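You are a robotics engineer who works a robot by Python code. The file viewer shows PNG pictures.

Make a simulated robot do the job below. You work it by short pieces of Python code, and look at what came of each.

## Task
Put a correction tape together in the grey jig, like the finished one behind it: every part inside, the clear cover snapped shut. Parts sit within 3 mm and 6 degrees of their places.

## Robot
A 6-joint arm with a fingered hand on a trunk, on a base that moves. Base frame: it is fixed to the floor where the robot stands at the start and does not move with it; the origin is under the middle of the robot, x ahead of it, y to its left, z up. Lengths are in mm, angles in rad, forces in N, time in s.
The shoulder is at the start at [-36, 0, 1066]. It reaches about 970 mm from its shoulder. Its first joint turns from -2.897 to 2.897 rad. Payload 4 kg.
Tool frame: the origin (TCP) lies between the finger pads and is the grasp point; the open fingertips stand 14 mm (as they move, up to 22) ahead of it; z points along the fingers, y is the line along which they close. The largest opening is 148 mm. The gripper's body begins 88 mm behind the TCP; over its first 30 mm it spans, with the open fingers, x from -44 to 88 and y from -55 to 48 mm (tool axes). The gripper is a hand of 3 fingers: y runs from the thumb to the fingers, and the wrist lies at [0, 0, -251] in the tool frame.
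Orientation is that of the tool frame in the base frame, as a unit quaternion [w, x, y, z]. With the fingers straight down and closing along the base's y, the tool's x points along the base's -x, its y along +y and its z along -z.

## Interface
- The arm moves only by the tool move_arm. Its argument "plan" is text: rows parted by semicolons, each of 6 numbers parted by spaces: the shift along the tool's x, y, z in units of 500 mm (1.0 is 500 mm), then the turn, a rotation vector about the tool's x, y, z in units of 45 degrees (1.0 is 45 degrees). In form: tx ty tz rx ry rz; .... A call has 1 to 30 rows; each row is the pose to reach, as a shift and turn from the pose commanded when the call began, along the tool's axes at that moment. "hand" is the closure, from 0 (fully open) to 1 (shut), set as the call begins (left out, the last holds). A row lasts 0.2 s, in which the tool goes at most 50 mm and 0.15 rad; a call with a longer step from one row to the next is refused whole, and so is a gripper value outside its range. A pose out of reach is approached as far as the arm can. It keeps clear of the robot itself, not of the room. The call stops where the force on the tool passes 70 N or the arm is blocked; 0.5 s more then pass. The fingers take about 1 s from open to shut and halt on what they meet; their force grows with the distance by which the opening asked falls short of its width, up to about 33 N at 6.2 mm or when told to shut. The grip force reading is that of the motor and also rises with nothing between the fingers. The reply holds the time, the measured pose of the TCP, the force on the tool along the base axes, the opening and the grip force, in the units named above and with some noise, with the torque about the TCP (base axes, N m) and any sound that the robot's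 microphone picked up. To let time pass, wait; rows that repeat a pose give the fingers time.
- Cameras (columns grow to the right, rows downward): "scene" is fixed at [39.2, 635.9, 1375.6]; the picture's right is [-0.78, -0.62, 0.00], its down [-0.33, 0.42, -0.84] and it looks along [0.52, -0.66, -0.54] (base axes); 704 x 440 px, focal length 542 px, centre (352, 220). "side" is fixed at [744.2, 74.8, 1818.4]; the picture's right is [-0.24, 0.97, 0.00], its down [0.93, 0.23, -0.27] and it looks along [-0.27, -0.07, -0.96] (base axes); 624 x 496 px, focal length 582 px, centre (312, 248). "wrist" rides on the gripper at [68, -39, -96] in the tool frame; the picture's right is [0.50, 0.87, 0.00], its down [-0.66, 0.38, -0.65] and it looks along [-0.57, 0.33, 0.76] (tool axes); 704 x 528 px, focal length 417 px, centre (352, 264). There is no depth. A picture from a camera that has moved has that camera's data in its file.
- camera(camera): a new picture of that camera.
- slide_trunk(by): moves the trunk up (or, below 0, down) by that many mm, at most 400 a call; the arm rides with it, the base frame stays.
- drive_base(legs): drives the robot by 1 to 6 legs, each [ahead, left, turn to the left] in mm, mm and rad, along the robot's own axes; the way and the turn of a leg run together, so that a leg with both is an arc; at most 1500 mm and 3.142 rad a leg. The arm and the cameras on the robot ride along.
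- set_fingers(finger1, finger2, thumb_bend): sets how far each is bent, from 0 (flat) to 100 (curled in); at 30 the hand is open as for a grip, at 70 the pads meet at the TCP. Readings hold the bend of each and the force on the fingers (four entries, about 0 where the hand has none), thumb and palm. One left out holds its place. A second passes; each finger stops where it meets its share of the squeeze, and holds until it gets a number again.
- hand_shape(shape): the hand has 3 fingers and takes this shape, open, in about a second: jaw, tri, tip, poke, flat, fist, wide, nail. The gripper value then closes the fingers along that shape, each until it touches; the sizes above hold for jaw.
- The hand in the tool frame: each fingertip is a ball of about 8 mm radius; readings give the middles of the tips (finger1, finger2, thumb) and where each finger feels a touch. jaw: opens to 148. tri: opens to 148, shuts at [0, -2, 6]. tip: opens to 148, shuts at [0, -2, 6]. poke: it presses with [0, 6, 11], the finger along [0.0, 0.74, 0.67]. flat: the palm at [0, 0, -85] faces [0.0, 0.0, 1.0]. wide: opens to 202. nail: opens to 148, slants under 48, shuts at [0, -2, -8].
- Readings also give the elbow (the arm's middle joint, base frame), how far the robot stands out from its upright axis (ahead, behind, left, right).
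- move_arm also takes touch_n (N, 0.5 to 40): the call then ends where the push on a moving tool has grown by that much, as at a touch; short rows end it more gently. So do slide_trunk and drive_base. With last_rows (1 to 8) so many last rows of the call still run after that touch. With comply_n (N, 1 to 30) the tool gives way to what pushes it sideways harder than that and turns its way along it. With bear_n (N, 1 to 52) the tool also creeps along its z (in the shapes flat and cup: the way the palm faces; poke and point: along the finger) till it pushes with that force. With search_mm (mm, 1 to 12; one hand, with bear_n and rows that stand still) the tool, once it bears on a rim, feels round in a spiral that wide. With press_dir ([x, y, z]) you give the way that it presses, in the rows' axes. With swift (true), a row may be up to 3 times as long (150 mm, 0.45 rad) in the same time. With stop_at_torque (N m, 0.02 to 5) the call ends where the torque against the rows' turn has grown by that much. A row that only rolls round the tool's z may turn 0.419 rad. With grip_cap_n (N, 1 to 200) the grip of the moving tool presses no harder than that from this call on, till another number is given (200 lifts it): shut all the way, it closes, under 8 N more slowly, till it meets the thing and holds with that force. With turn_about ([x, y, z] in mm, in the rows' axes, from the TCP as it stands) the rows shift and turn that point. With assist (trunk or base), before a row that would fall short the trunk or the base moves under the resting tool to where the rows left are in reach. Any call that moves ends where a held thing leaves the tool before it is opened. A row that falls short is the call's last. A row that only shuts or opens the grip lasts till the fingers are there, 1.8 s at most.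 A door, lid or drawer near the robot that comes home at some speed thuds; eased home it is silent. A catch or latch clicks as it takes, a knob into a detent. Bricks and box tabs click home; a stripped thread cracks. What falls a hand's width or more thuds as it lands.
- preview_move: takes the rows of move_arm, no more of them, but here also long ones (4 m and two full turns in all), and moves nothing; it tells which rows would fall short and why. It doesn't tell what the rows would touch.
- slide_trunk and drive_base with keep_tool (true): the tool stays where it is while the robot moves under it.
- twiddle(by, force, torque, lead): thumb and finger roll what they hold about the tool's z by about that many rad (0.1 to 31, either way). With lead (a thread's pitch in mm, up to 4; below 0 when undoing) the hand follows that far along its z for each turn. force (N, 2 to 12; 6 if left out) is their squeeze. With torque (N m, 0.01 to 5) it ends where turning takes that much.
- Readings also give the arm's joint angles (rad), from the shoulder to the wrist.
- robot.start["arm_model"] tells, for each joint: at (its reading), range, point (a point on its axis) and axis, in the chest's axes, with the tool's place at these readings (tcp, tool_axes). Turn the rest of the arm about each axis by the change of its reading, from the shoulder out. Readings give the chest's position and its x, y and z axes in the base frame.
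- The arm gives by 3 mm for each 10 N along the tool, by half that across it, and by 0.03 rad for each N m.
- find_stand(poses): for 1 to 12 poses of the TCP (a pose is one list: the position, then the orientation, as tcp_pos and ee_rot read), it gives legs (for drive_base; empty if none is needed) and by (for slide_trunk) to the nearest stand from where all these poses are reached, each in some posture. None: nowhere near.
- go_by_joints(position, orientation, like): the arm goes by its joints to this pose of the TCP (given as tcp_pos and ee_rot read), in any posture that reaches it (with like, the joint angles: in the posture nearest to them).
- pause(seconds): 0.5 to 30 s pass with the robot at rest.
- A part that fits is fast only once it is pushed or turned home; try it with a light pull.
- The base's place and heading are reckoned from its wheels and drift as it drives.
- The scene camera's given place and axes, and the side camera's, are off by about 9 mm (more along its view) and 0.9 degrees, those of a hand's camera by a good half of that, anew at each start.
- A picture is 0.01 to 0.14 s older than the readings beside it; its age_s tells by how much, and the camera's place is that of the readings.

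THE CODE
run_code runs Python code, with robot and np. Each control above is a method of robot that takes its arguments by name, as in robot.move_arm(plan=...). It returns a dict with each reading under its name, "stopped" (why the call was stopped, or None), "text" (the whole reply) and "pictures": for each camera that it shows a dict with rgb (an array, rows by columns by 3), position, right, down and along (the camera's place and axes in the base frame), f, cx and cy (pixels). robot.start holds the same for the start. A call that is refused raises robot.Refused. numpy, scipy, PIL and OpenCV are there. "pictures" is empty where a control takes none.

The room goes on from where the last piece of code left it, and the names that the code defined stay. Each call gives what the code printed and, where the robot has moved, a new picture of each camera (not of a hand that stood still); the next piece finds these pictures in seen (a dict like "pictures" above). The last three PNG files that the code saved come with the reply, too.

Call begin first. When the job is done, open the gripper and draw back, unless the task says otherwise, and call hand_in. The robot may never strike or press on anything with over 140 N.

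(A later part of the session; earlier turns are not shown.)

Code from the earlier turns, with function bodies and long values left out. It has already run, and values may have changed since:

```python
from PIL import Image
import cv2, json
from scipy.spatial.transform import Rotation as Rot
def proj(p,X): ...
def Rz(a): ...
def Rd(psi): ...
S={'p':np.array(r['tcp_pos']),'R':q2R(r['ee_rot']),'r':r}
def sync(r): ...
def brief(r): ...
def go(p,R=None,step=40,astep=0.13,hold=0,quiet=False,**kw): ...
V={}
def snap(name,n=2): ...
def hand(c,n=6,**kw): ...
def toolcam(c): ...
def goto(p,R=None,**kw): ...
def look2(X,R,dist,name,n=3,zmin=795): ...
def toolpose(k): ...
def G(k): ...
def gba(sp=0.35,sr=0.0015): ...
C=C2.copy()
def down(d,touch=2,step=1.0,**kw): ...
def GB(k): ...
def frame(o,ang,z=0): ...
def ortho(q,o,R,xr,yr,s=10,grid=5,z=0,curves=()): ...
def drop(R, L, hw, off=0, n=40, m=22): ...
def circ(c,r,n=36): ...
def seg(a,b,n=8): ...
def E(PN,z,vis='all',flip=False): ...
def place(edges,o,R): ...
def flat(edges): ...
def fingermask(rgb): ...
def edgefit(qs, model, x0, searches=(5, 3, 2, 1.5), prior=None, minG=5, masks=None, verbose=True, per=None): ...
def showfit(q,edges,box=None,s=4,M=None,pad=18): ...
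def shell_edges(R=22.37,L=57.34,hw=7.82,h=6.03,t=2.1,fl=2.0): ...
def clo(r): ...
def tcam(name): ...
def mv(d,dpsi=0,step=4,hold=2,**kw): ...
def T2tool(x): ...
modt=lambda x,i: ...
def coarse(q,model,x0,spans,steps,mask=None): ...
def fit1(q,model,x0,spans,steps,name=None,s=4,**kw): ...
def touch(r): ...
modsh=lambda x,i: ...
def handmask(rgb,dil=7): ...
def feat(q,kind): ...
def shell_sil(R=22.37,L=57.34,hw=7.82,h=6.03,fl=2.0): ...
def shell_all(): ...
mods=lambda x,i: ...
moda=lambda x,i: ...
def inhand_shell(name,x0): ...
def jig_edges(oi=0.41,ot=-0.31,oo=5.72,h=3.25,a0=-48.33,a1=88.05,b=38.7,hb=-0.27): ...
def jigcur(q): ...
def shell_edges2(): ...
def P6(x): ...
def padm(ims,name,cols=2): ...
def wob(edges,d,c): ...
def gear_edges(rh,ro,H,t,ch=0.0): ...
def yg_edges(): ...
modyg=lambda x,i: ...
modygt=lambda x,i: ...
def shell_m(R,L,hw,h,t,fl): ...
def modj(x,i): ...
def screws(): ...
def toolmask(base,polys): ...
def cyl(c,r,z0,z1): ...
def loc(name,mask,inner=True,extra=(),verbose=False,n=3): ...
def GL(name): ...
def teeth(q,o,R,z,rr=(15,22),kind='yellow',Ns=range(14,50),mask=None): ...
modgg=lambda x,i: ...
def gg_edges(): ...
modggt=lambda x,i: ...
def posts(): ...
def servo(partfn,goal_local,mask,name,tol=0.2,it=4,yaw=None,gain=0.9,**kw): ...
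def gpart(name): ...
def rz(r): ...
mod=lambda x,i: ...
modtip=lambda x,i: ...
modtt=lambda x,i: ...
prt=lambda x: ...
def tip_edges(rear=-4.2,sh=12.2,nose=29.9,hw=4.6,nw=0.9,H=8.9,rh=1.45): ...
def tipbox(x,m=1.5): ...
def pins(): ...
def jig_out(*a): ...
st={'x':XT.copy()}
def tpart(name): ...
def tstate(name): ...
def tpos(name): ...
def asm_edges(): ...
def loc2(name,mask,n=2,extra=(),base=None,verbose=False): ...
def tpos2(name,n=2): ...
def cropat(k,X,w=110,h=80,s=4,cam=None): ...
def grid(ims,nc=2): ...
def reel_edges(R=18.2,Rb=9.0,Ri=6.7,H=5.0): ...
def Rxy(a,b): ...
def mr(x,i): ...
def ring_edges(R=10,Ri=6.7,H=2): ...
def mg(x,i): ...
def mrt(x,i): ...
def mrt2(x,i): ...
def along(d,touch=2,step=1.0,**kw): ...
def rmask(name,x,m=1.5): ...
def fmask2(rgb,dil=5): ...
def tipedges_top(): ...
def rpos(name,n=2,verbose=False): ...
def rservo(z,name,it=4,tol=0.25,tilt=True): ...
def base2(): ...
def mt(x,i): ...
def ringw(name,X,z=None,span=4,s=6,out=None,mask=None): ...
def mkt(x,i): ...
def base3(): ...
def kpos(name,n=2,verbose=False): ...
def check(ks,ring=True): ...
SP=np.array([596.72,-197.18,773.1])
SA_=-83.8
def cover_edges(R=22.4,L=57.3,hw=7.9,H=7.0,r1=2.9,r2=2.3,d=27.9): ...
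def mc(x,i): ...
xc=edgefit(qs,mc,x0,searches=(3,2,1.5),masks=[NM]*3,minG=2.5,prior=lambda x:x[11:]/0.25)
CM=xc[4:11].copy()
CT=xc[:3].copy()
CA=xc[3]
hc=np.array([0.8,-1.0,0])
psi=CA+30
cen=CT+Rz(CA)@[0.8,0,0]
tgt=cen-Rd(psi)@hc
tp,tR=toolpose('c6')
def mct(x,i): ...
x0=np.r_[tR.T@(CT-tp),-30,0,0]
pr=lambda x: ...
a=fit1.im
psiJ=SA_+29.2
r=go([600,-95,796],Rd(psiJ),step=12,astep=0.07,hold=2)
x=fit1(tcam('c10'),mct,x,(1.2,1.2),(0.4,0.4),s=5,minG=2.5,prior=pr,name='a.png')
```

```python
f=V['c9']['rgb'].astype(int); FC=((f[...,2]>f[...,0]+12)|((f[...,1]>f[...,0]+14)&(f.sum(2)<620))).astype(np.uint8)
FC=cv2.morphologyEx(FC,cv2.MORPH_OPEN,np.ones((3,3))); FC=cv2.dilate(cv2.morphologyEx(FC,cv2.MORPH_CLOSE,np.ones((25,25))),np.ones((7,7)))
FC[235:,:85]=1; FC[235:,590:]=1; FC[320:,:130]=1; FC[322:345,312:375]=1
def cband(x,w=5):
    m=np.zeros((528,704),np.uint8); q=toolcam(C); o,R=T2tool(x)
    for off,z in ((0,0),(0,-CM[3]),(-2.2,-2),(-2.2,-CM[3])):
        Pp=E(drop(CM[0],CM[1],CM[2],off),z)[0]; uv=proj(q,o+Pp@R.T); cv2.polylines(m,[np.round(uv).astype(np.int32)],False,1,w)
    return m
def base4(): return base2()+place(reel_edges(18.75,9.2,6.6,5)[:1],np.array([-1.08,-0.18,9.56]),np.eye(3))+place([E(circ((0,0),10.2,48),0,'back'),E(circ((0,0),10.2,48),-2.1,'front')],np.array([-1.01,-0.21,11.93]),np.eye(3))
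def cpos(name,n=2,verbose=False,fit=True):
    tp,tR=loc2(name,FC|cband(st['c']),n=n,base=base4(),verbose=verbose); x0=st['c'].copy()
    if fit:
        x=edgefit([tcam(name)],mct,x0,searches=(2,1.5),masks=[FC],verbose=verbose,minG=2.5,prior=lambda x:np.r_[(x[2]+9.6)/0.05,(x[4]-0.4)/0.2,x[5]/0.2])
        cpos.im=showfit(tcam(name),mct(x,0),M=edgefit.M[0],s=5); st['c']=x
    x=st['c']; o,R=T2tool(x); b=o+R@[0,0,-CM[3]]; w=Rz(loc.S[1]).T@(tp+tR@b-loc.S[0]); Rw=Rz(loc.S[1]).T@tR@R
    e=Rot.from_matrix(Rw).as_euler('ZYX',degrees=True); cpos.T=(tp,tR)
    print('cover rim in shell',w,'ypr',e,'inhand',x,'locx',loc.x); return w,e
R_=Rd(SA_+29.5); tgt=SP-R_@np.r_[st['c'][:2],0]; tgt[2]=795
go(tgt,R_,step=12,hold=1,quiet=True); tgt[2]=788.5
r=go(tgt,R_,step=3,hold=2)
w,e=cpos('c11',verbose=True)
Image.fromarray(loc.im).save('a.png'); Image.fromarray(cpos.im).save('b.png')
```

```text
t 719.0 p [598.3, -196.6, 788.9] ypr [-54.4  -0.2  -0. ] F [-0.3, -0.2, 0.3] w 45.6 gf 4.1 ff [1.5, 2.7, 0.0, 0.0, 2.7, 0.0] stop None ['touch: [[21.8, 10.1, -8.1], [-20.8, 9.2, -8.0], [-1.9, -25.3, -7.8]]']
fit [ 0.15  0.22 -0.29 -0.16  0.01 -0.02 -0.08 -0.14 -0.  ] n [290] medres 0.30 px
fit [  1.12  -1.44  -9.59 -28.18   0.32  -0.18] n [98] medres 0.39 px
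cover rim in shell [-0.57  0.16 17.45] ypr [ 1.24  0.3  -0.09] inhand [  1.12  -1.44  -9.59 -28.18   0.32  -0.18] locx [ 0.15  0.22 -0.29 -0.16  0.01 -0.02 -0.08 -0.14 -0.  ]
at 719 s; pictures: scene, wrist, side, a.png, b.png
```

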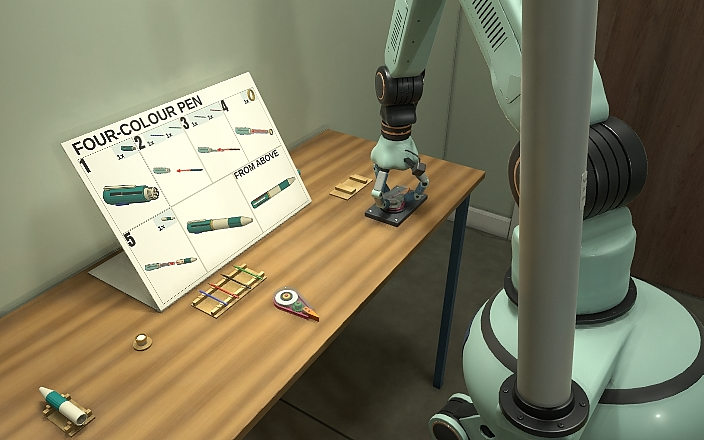

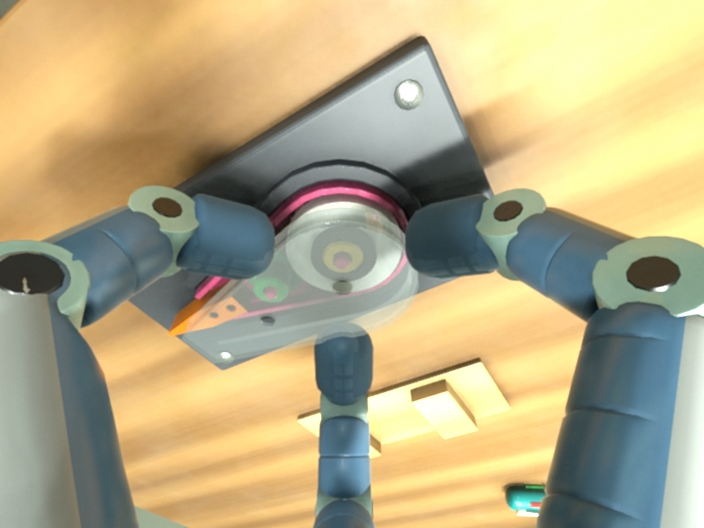

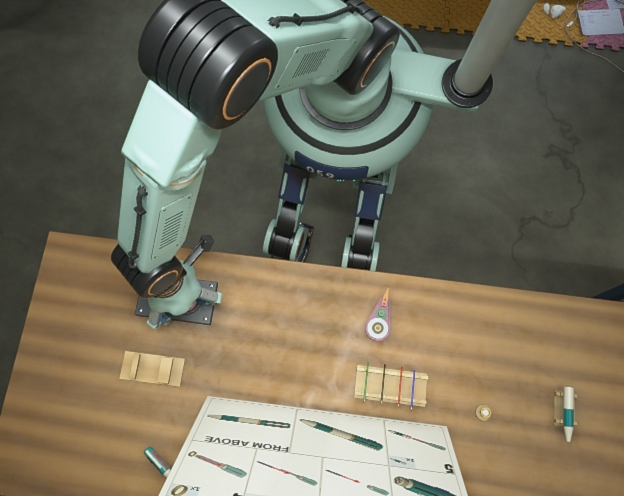

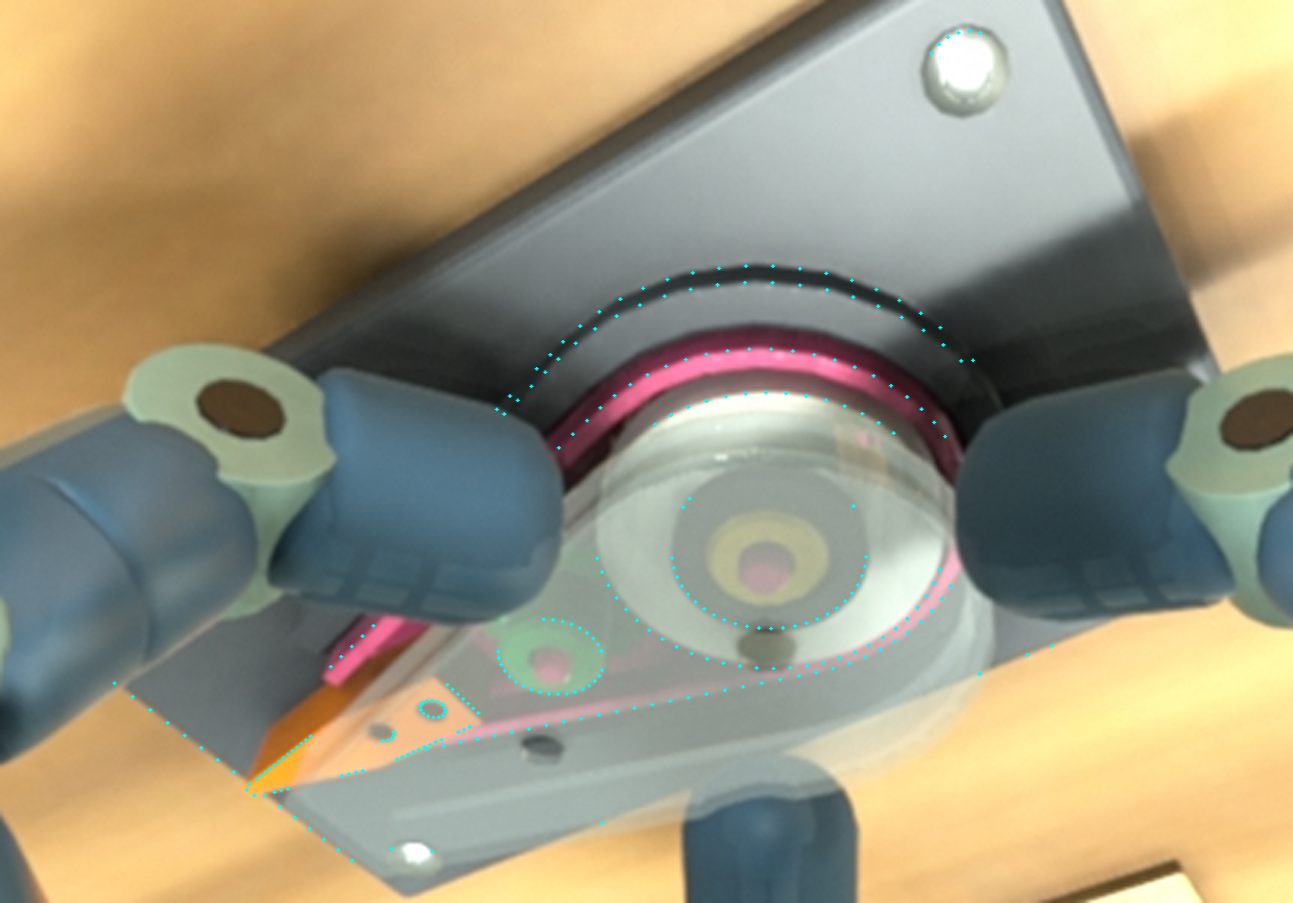

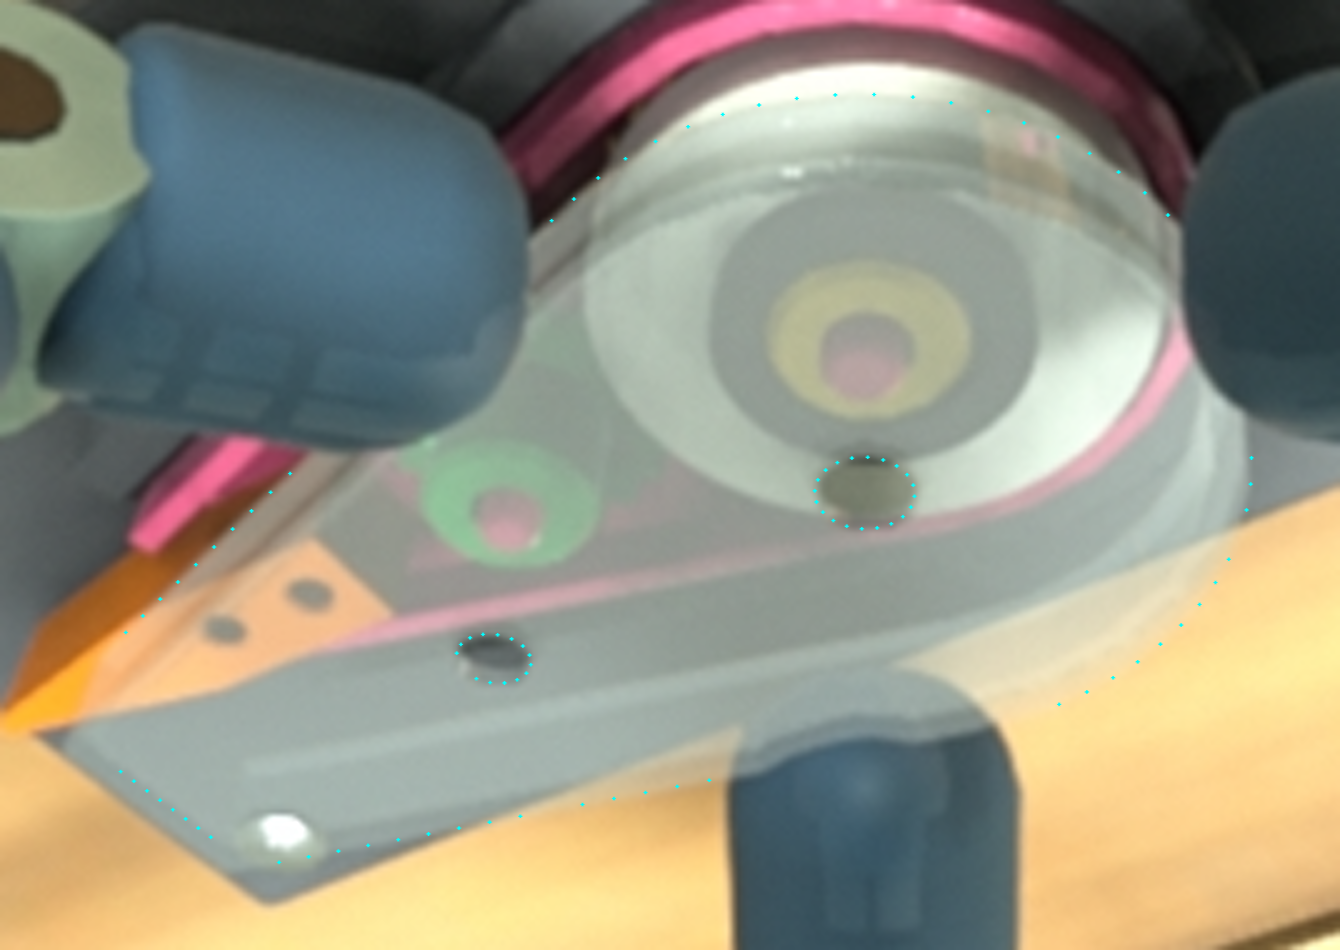

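```python
def cmove(w,e,goal,gy=0.7,g=0.9,**kw):
    tp,tR=cpos.T; S['p']=tp.copy(); S['R']=tR.copy(); d=np.array(goal)-w; d[:2]*=g
    Rn=Rz(-gy*e[0])@tR; o=st['c'][:3]
    return go(tp+Rz(loc.S[1])@d+tR@o-Rn@o,Rn,hold=2,**kw)
r=cmove(w,e,[-0.25,0,12],step=2)
w,e=cpos('c12',verbose=True)
Image.fromarray(loc.im).save('a.png'); Image.fromarray(cpos.im).save('b.png')
```

```text
t 720.1 p [599.7, -198.1, 784.2] ypr [-54.9  -0.3   0. ] F [0.7, 0.4, -0.3] w 46.0 gf 3.9 ff [1.5, 2.9, 0.0, 0.0, 2.6, 0.1] stop None ['touch: [[20.2, 9.8, -9.0], [-20.9, 9.2, -8.5], [-1.8, -25.5, -8.1]]']
fit [ 0.49  0.01  0.75 -0.16  0.01 -0.04 -0.11 -0.12  0.09] n [318] medres 0.31 px
fit [  0.68  -1.26  -9.59 -28.81   0.64  -0.34] n [97] medres 0.29 px
cover rim in shell [ 0.53  1.   11.93] ypr [ 0.01  0.58 -0.22] inhand [  0.68  -1.26  -9.59 -28.81   0.64  -0.34] locx [ 0.49  0.01  0.75 -0.16  0.01 -0.04 -0.11 -0.12  0.09]
at 720 s; pictures: scene, wrist, side, a.png, b.png
```

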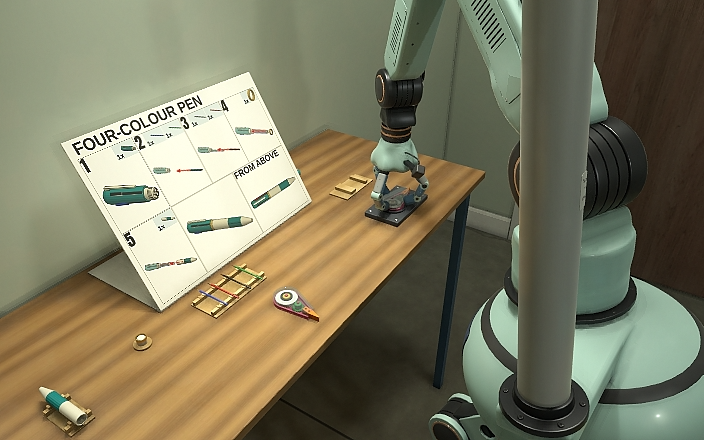

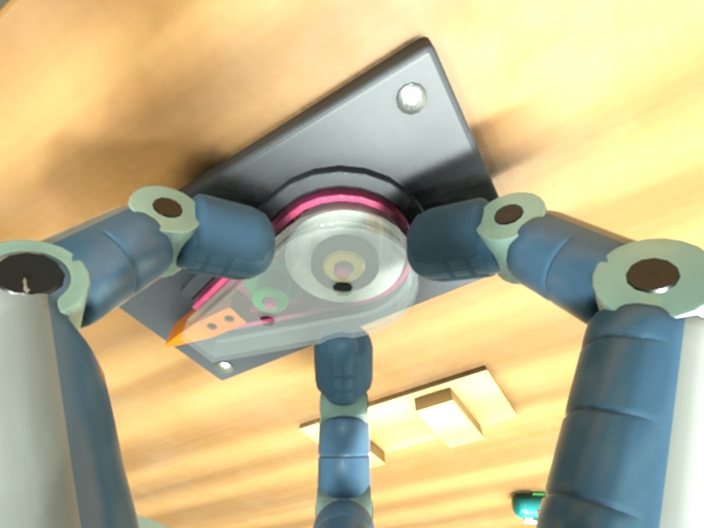

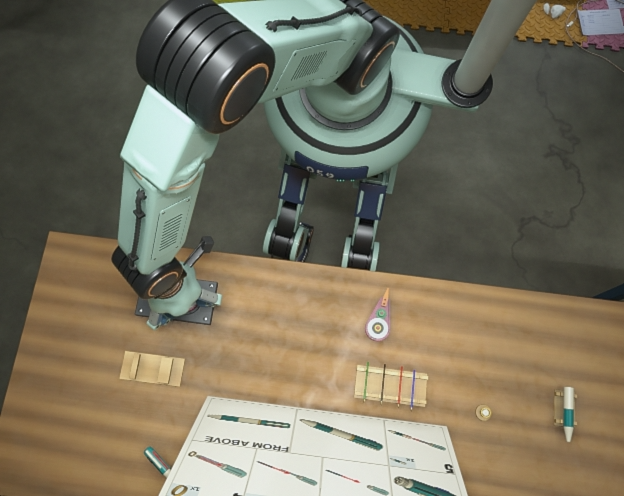

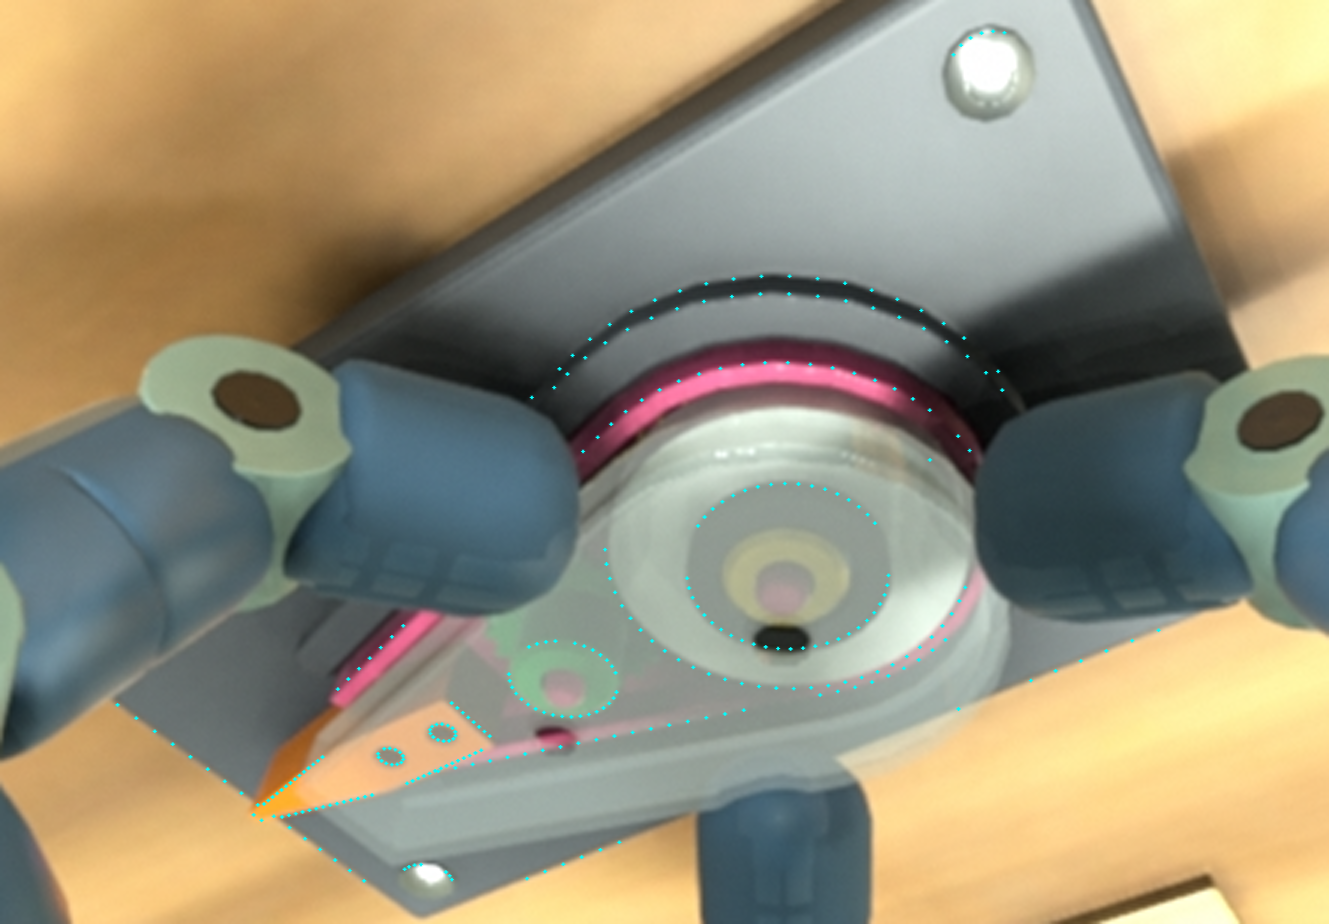

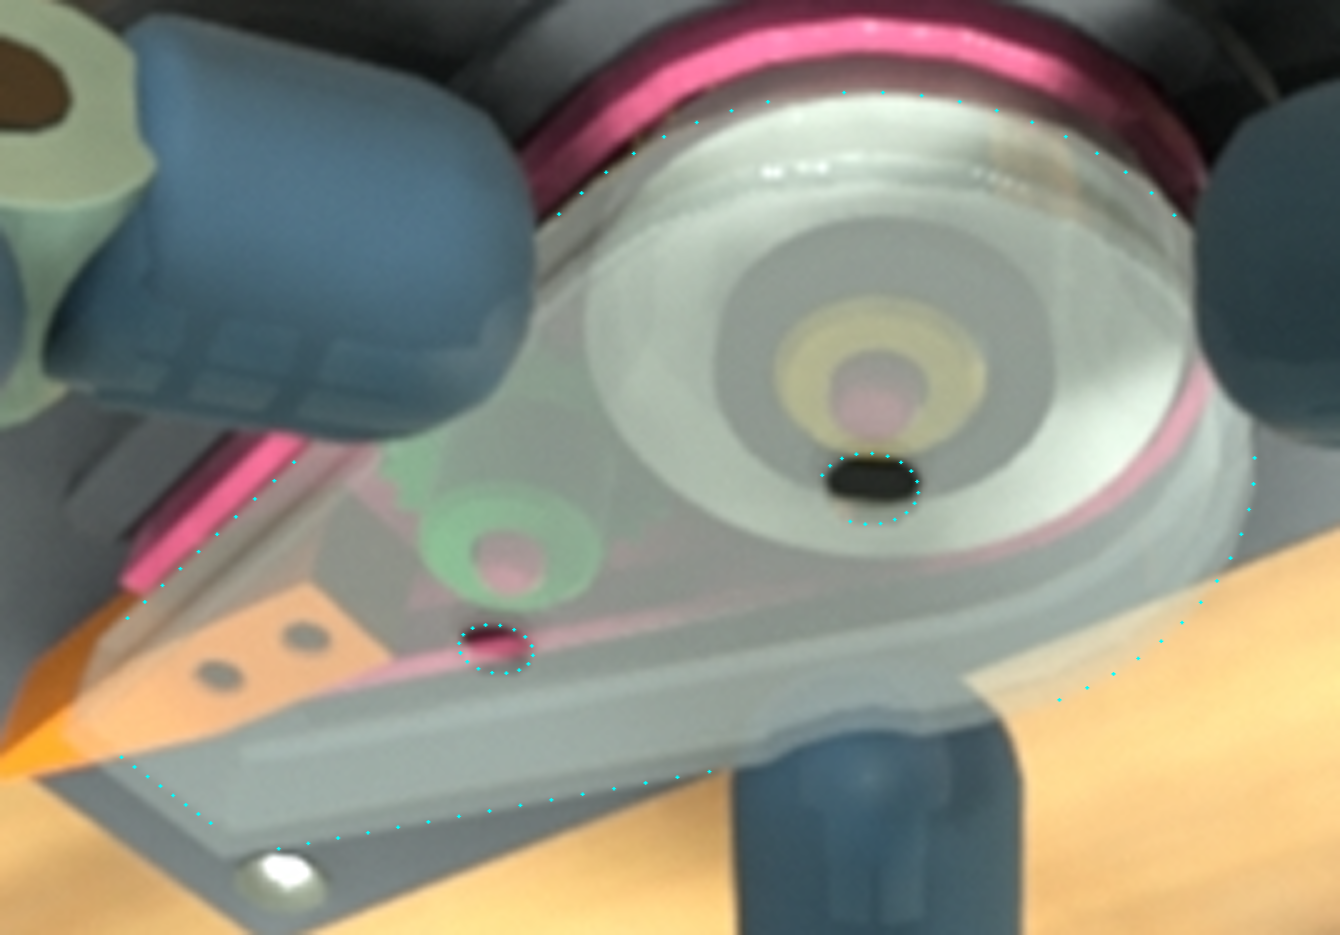

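```python
r=cmove(w,e,[-0.25,0,10.3],step=1,g=0.8,gy=0.5)
w,e=cpos('c13')
if np.hypot(w[0]+0.25,w[1])>0.35 or abs(e[0])>0.8:
    r=cmove(w,e,[-0.25,0,9.3],step=0.7,g=0.7,gy=0.5)
    w,e=cpos('c13')
Image.fromarray(cpos.im).save('b.png')
```

```text
t 721.0 p [598.4, -197.3, 781.2] ypr [-54.9  -0.3   0. ] F [0.2, -0.3, 0.1] w 46.0 gf 3.8 ff [1.6, 2.7, 0.0, 0.0, 2.7, 0.0] stop None ['touch: [[20.1, 10.0, -9.0], [-20.7, 10.1, -8.2], [-2.3, -25.4, -8.8]]']
cover rim in shell [-0.65  0.38 10.07] ypr [-0.28  0.37  0.23] inhand [  0.95  -1.28  -9.62 -29.03   0.36   0.08] locx [ 0.13 -0.33 -0.56 -0.21  0.03 -0.04 -0.16 -0.18  0.19]
t 721.9 p [597.4, -199.0, 780.9] ypr [-54.9  -0.3   0. ] F [-0.5, 0.4, 0.5] w 46.0 gf 3.9 ff [1.8, 2.6, 0.0, 0.1, 2.9, 0.0] stop None ['touch: [[20.4, 9.4, -8.7], [-21.1, 8.6, -7.8], [-1.8, -25.0, -7.6]]']
cover rim in shell [ 0.67 -0.28  8.33] ypr [0.13 0.13 0.23] inhand [  0.83  -1.34  -9.62 -28.82   0.38  -0.15] locx [-0.71 -0.74  0.91 -0.02  0.34  0.04 -0.05  0.01 -0.08]
at 722 s; pictures: scene, wrist, side, b.png
```

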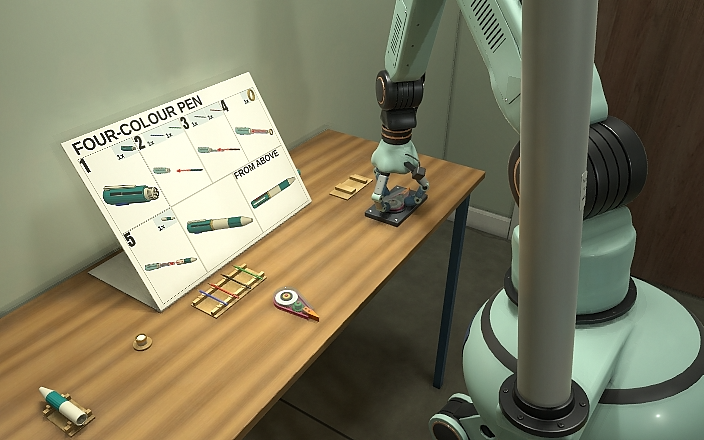

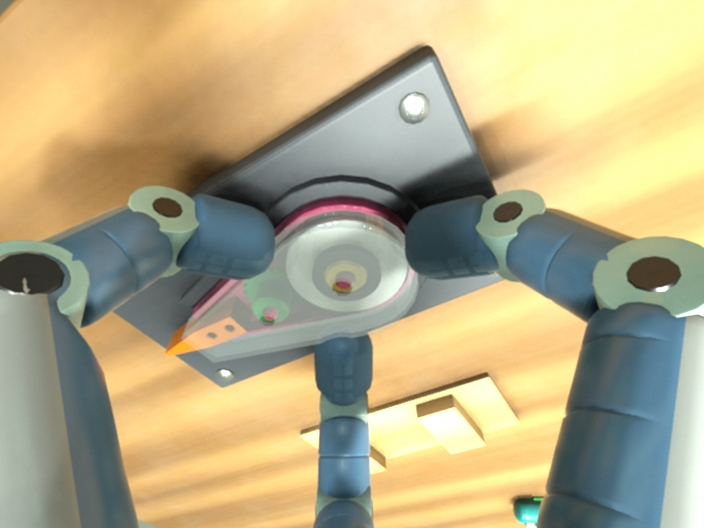

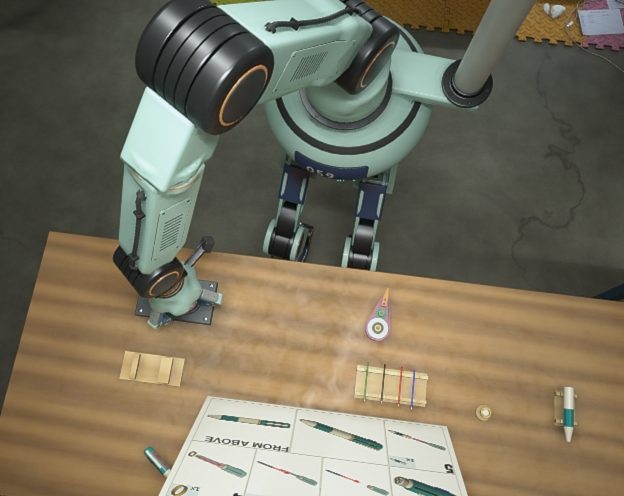

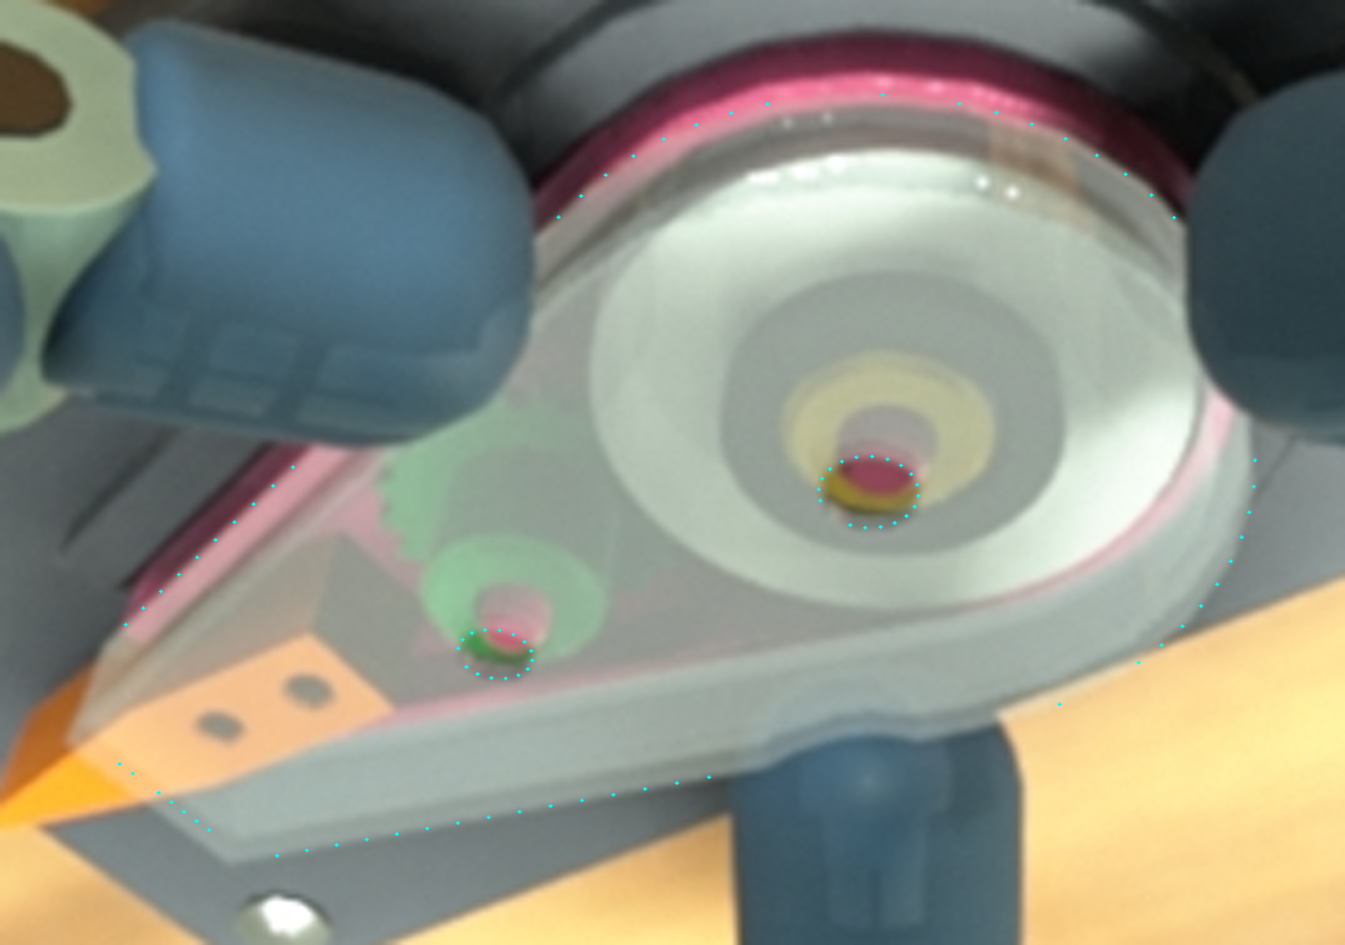

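```python
tp,tR=cpos.T; S['p']=tp.copy(); S['R']=tR.copy()
r=along(tR.T@(Rz(SA_)@np.array([-0.55,0.1,-3.0])),touch=2.5,step=0.4)
print([l for l in r['text'].split('\n') if any(k in l for k in ('sound','heard','click','mean'))])
w,e=cpos('c14')
Image.fromarray(cpos.im).save('b.png')
```

```text
t 724.2 p [596.7, -197.5, 780.3] ypr [-54.9  -0.3   0. ] F [0.7, 0.1, 0.8] w 44.7 gf 4.3 ff [1.4, 2.4, 0.0, 0.0, 2.2, 0.0] stop stopped in row 9: the force on the tool changed by as much as was asked; the commanded pose now lies on the row's line, as far along as the tool got ['touch: [[20.7, 10.4, -3.1], [-22.2, 8.0, -1.2], [-6.2, -24.3, -1.3]]', 'heard: snap', "stopped in row 9: the force on the tool changed by as much as was asked; the commanded pose now lies on the row's line, as far along as the tool got"]
['heard: snap']
cover rim in shell [ 0.09 -0.75  7.55] ypr [ 0.31 -0.25  0.03] inhand [  0.7   -1.51  -9.61 -28.21  -0.13  -0.12] locx [-0.73  0.06  0.3  -0.09  0.03 -0.04 -0.13  0.13  0.42]
at 724 s; pictures: scene, wrist, side, b.png
```

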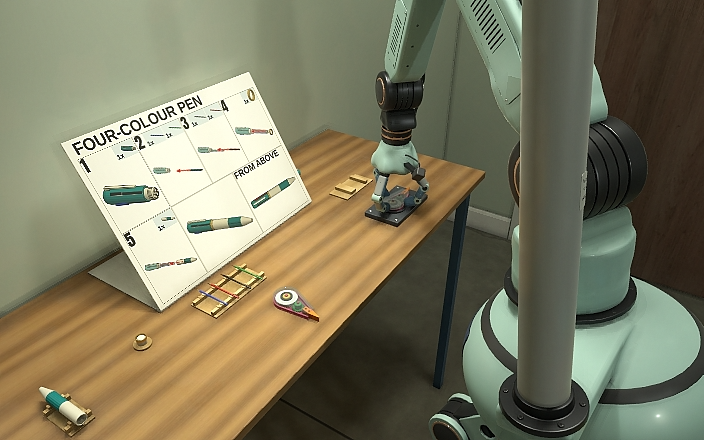

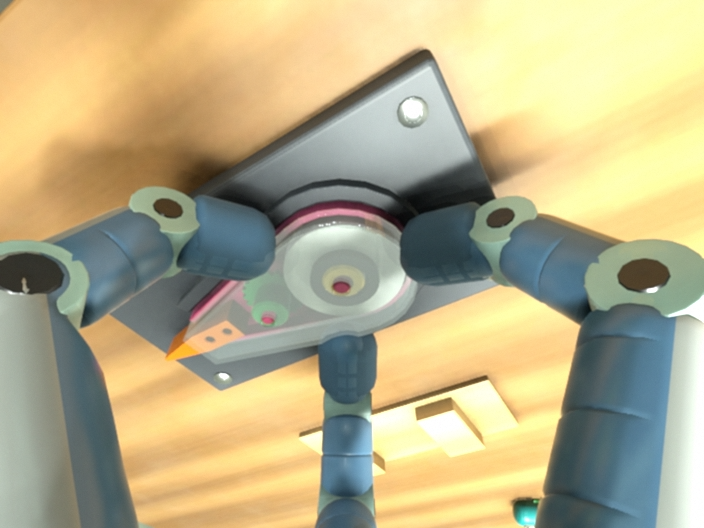

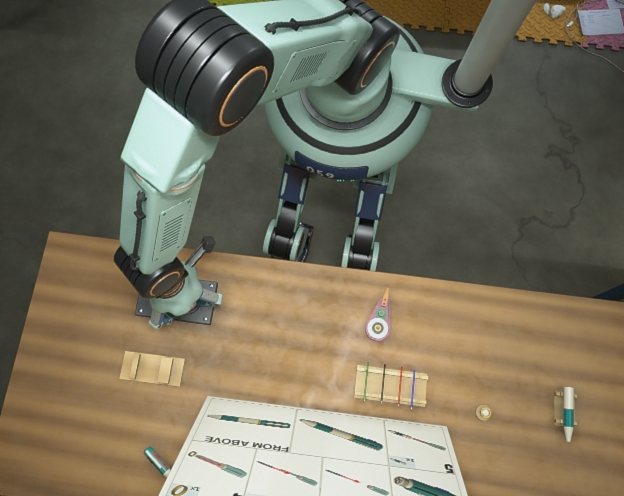

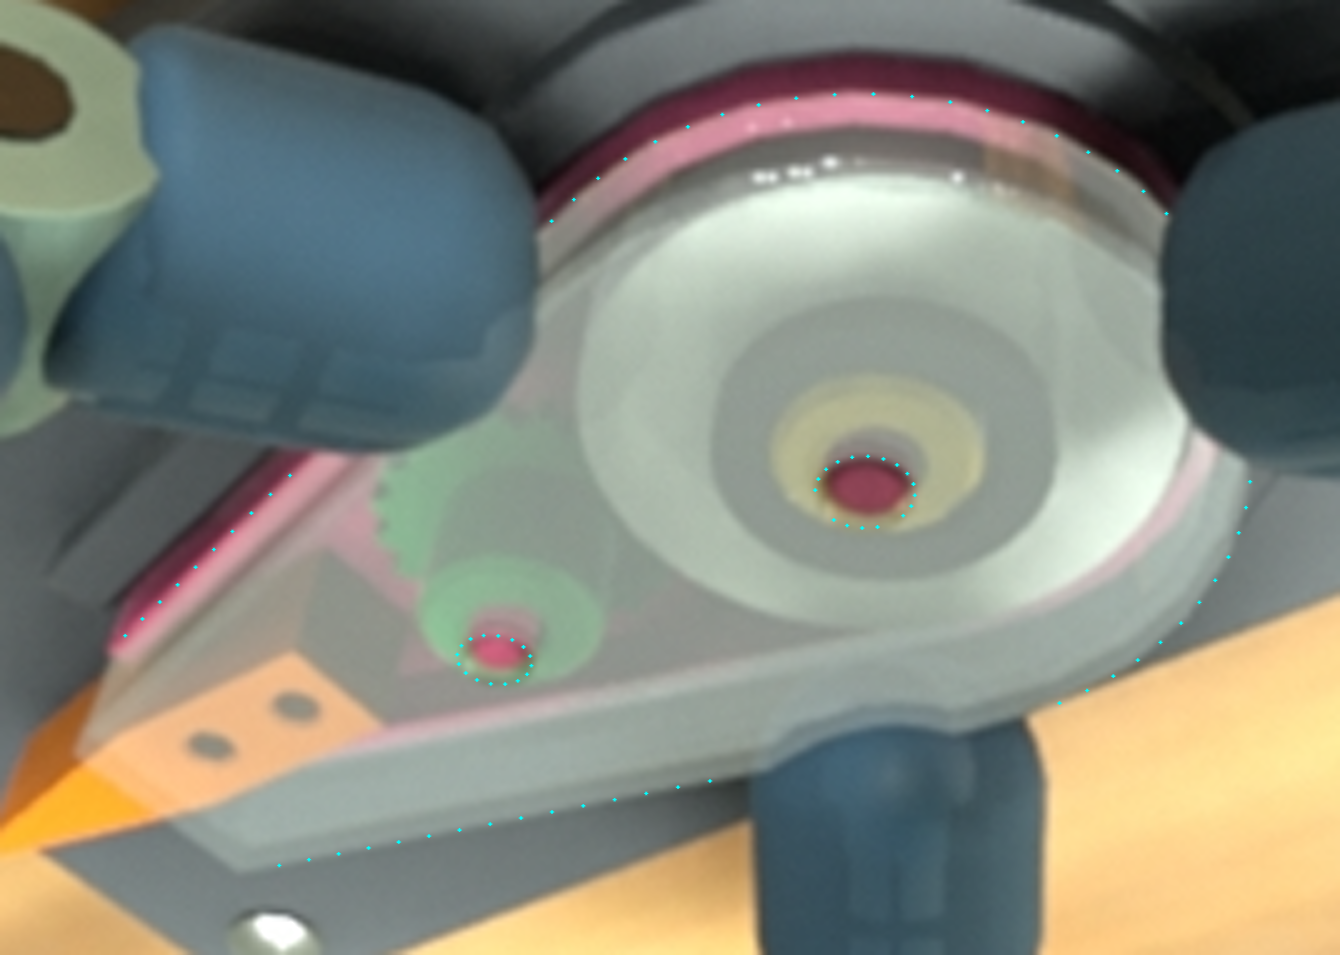

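```python
r=hand(clo(36),n=6); brief(r)
mv([0,0,28],step=4,hold=0,quiet=True)
hand(0.0,n=5)
mid=SP+Rz(SA_)@[15,0,8]
look2(mid,Rd(-20),47,'v1',zmin=794)
look2(mid,Rd(-110),47,'v2',zmin=794)
look2(mid,Rd(-200),47,'v3',zmin=794)
Image.fromarray(grid([cropat(k,SP+Rz(SA_)@[22,0,6],w=150,h=110,s=3) for k in ('v1','v2','v3')])).save('a.png')
```

```text
t 726.8 p [596.6, -197.5, 780.0] ypr [-54.9  -0.3   0. ] F [0.2, -0.4, -0.5] w 55.9 gf 0.1 ff [0.0, 0.1, 0.0, 0.1, 0.0, 0.0] stop None []
t 732.8 p [574.5, -218.9, 813.5] ypr [-20.1  -0.2  -0.3] F [0.4, -0.3, -0.2] w 146.7 gf 0.0 ff [0.0, 0.0, 0.0, 0.0, 0.0, 0.0] stop None []
t 736.8 p [591.4, -187.1, 813.4] ypr [-110.     0.2    0.1] F [0.2, -0.2, 0.2] w 146.7 gf 0.0 ff [0.1, 0.0, 0.0, 0.1, 0.1, 0.0] stop None []
t 740.6 p [622.2, -206.5, 813.4] ypr [159.9   0.2   0.2] F [-0.8, -0.3, 0.1] w 146.7 gf 0.1 ff [0.0, 0.0, 0.0, 0.0, 0.1, 0.0] stop None []
at 741 s; pictures: scene, wrist, side, a.png
```

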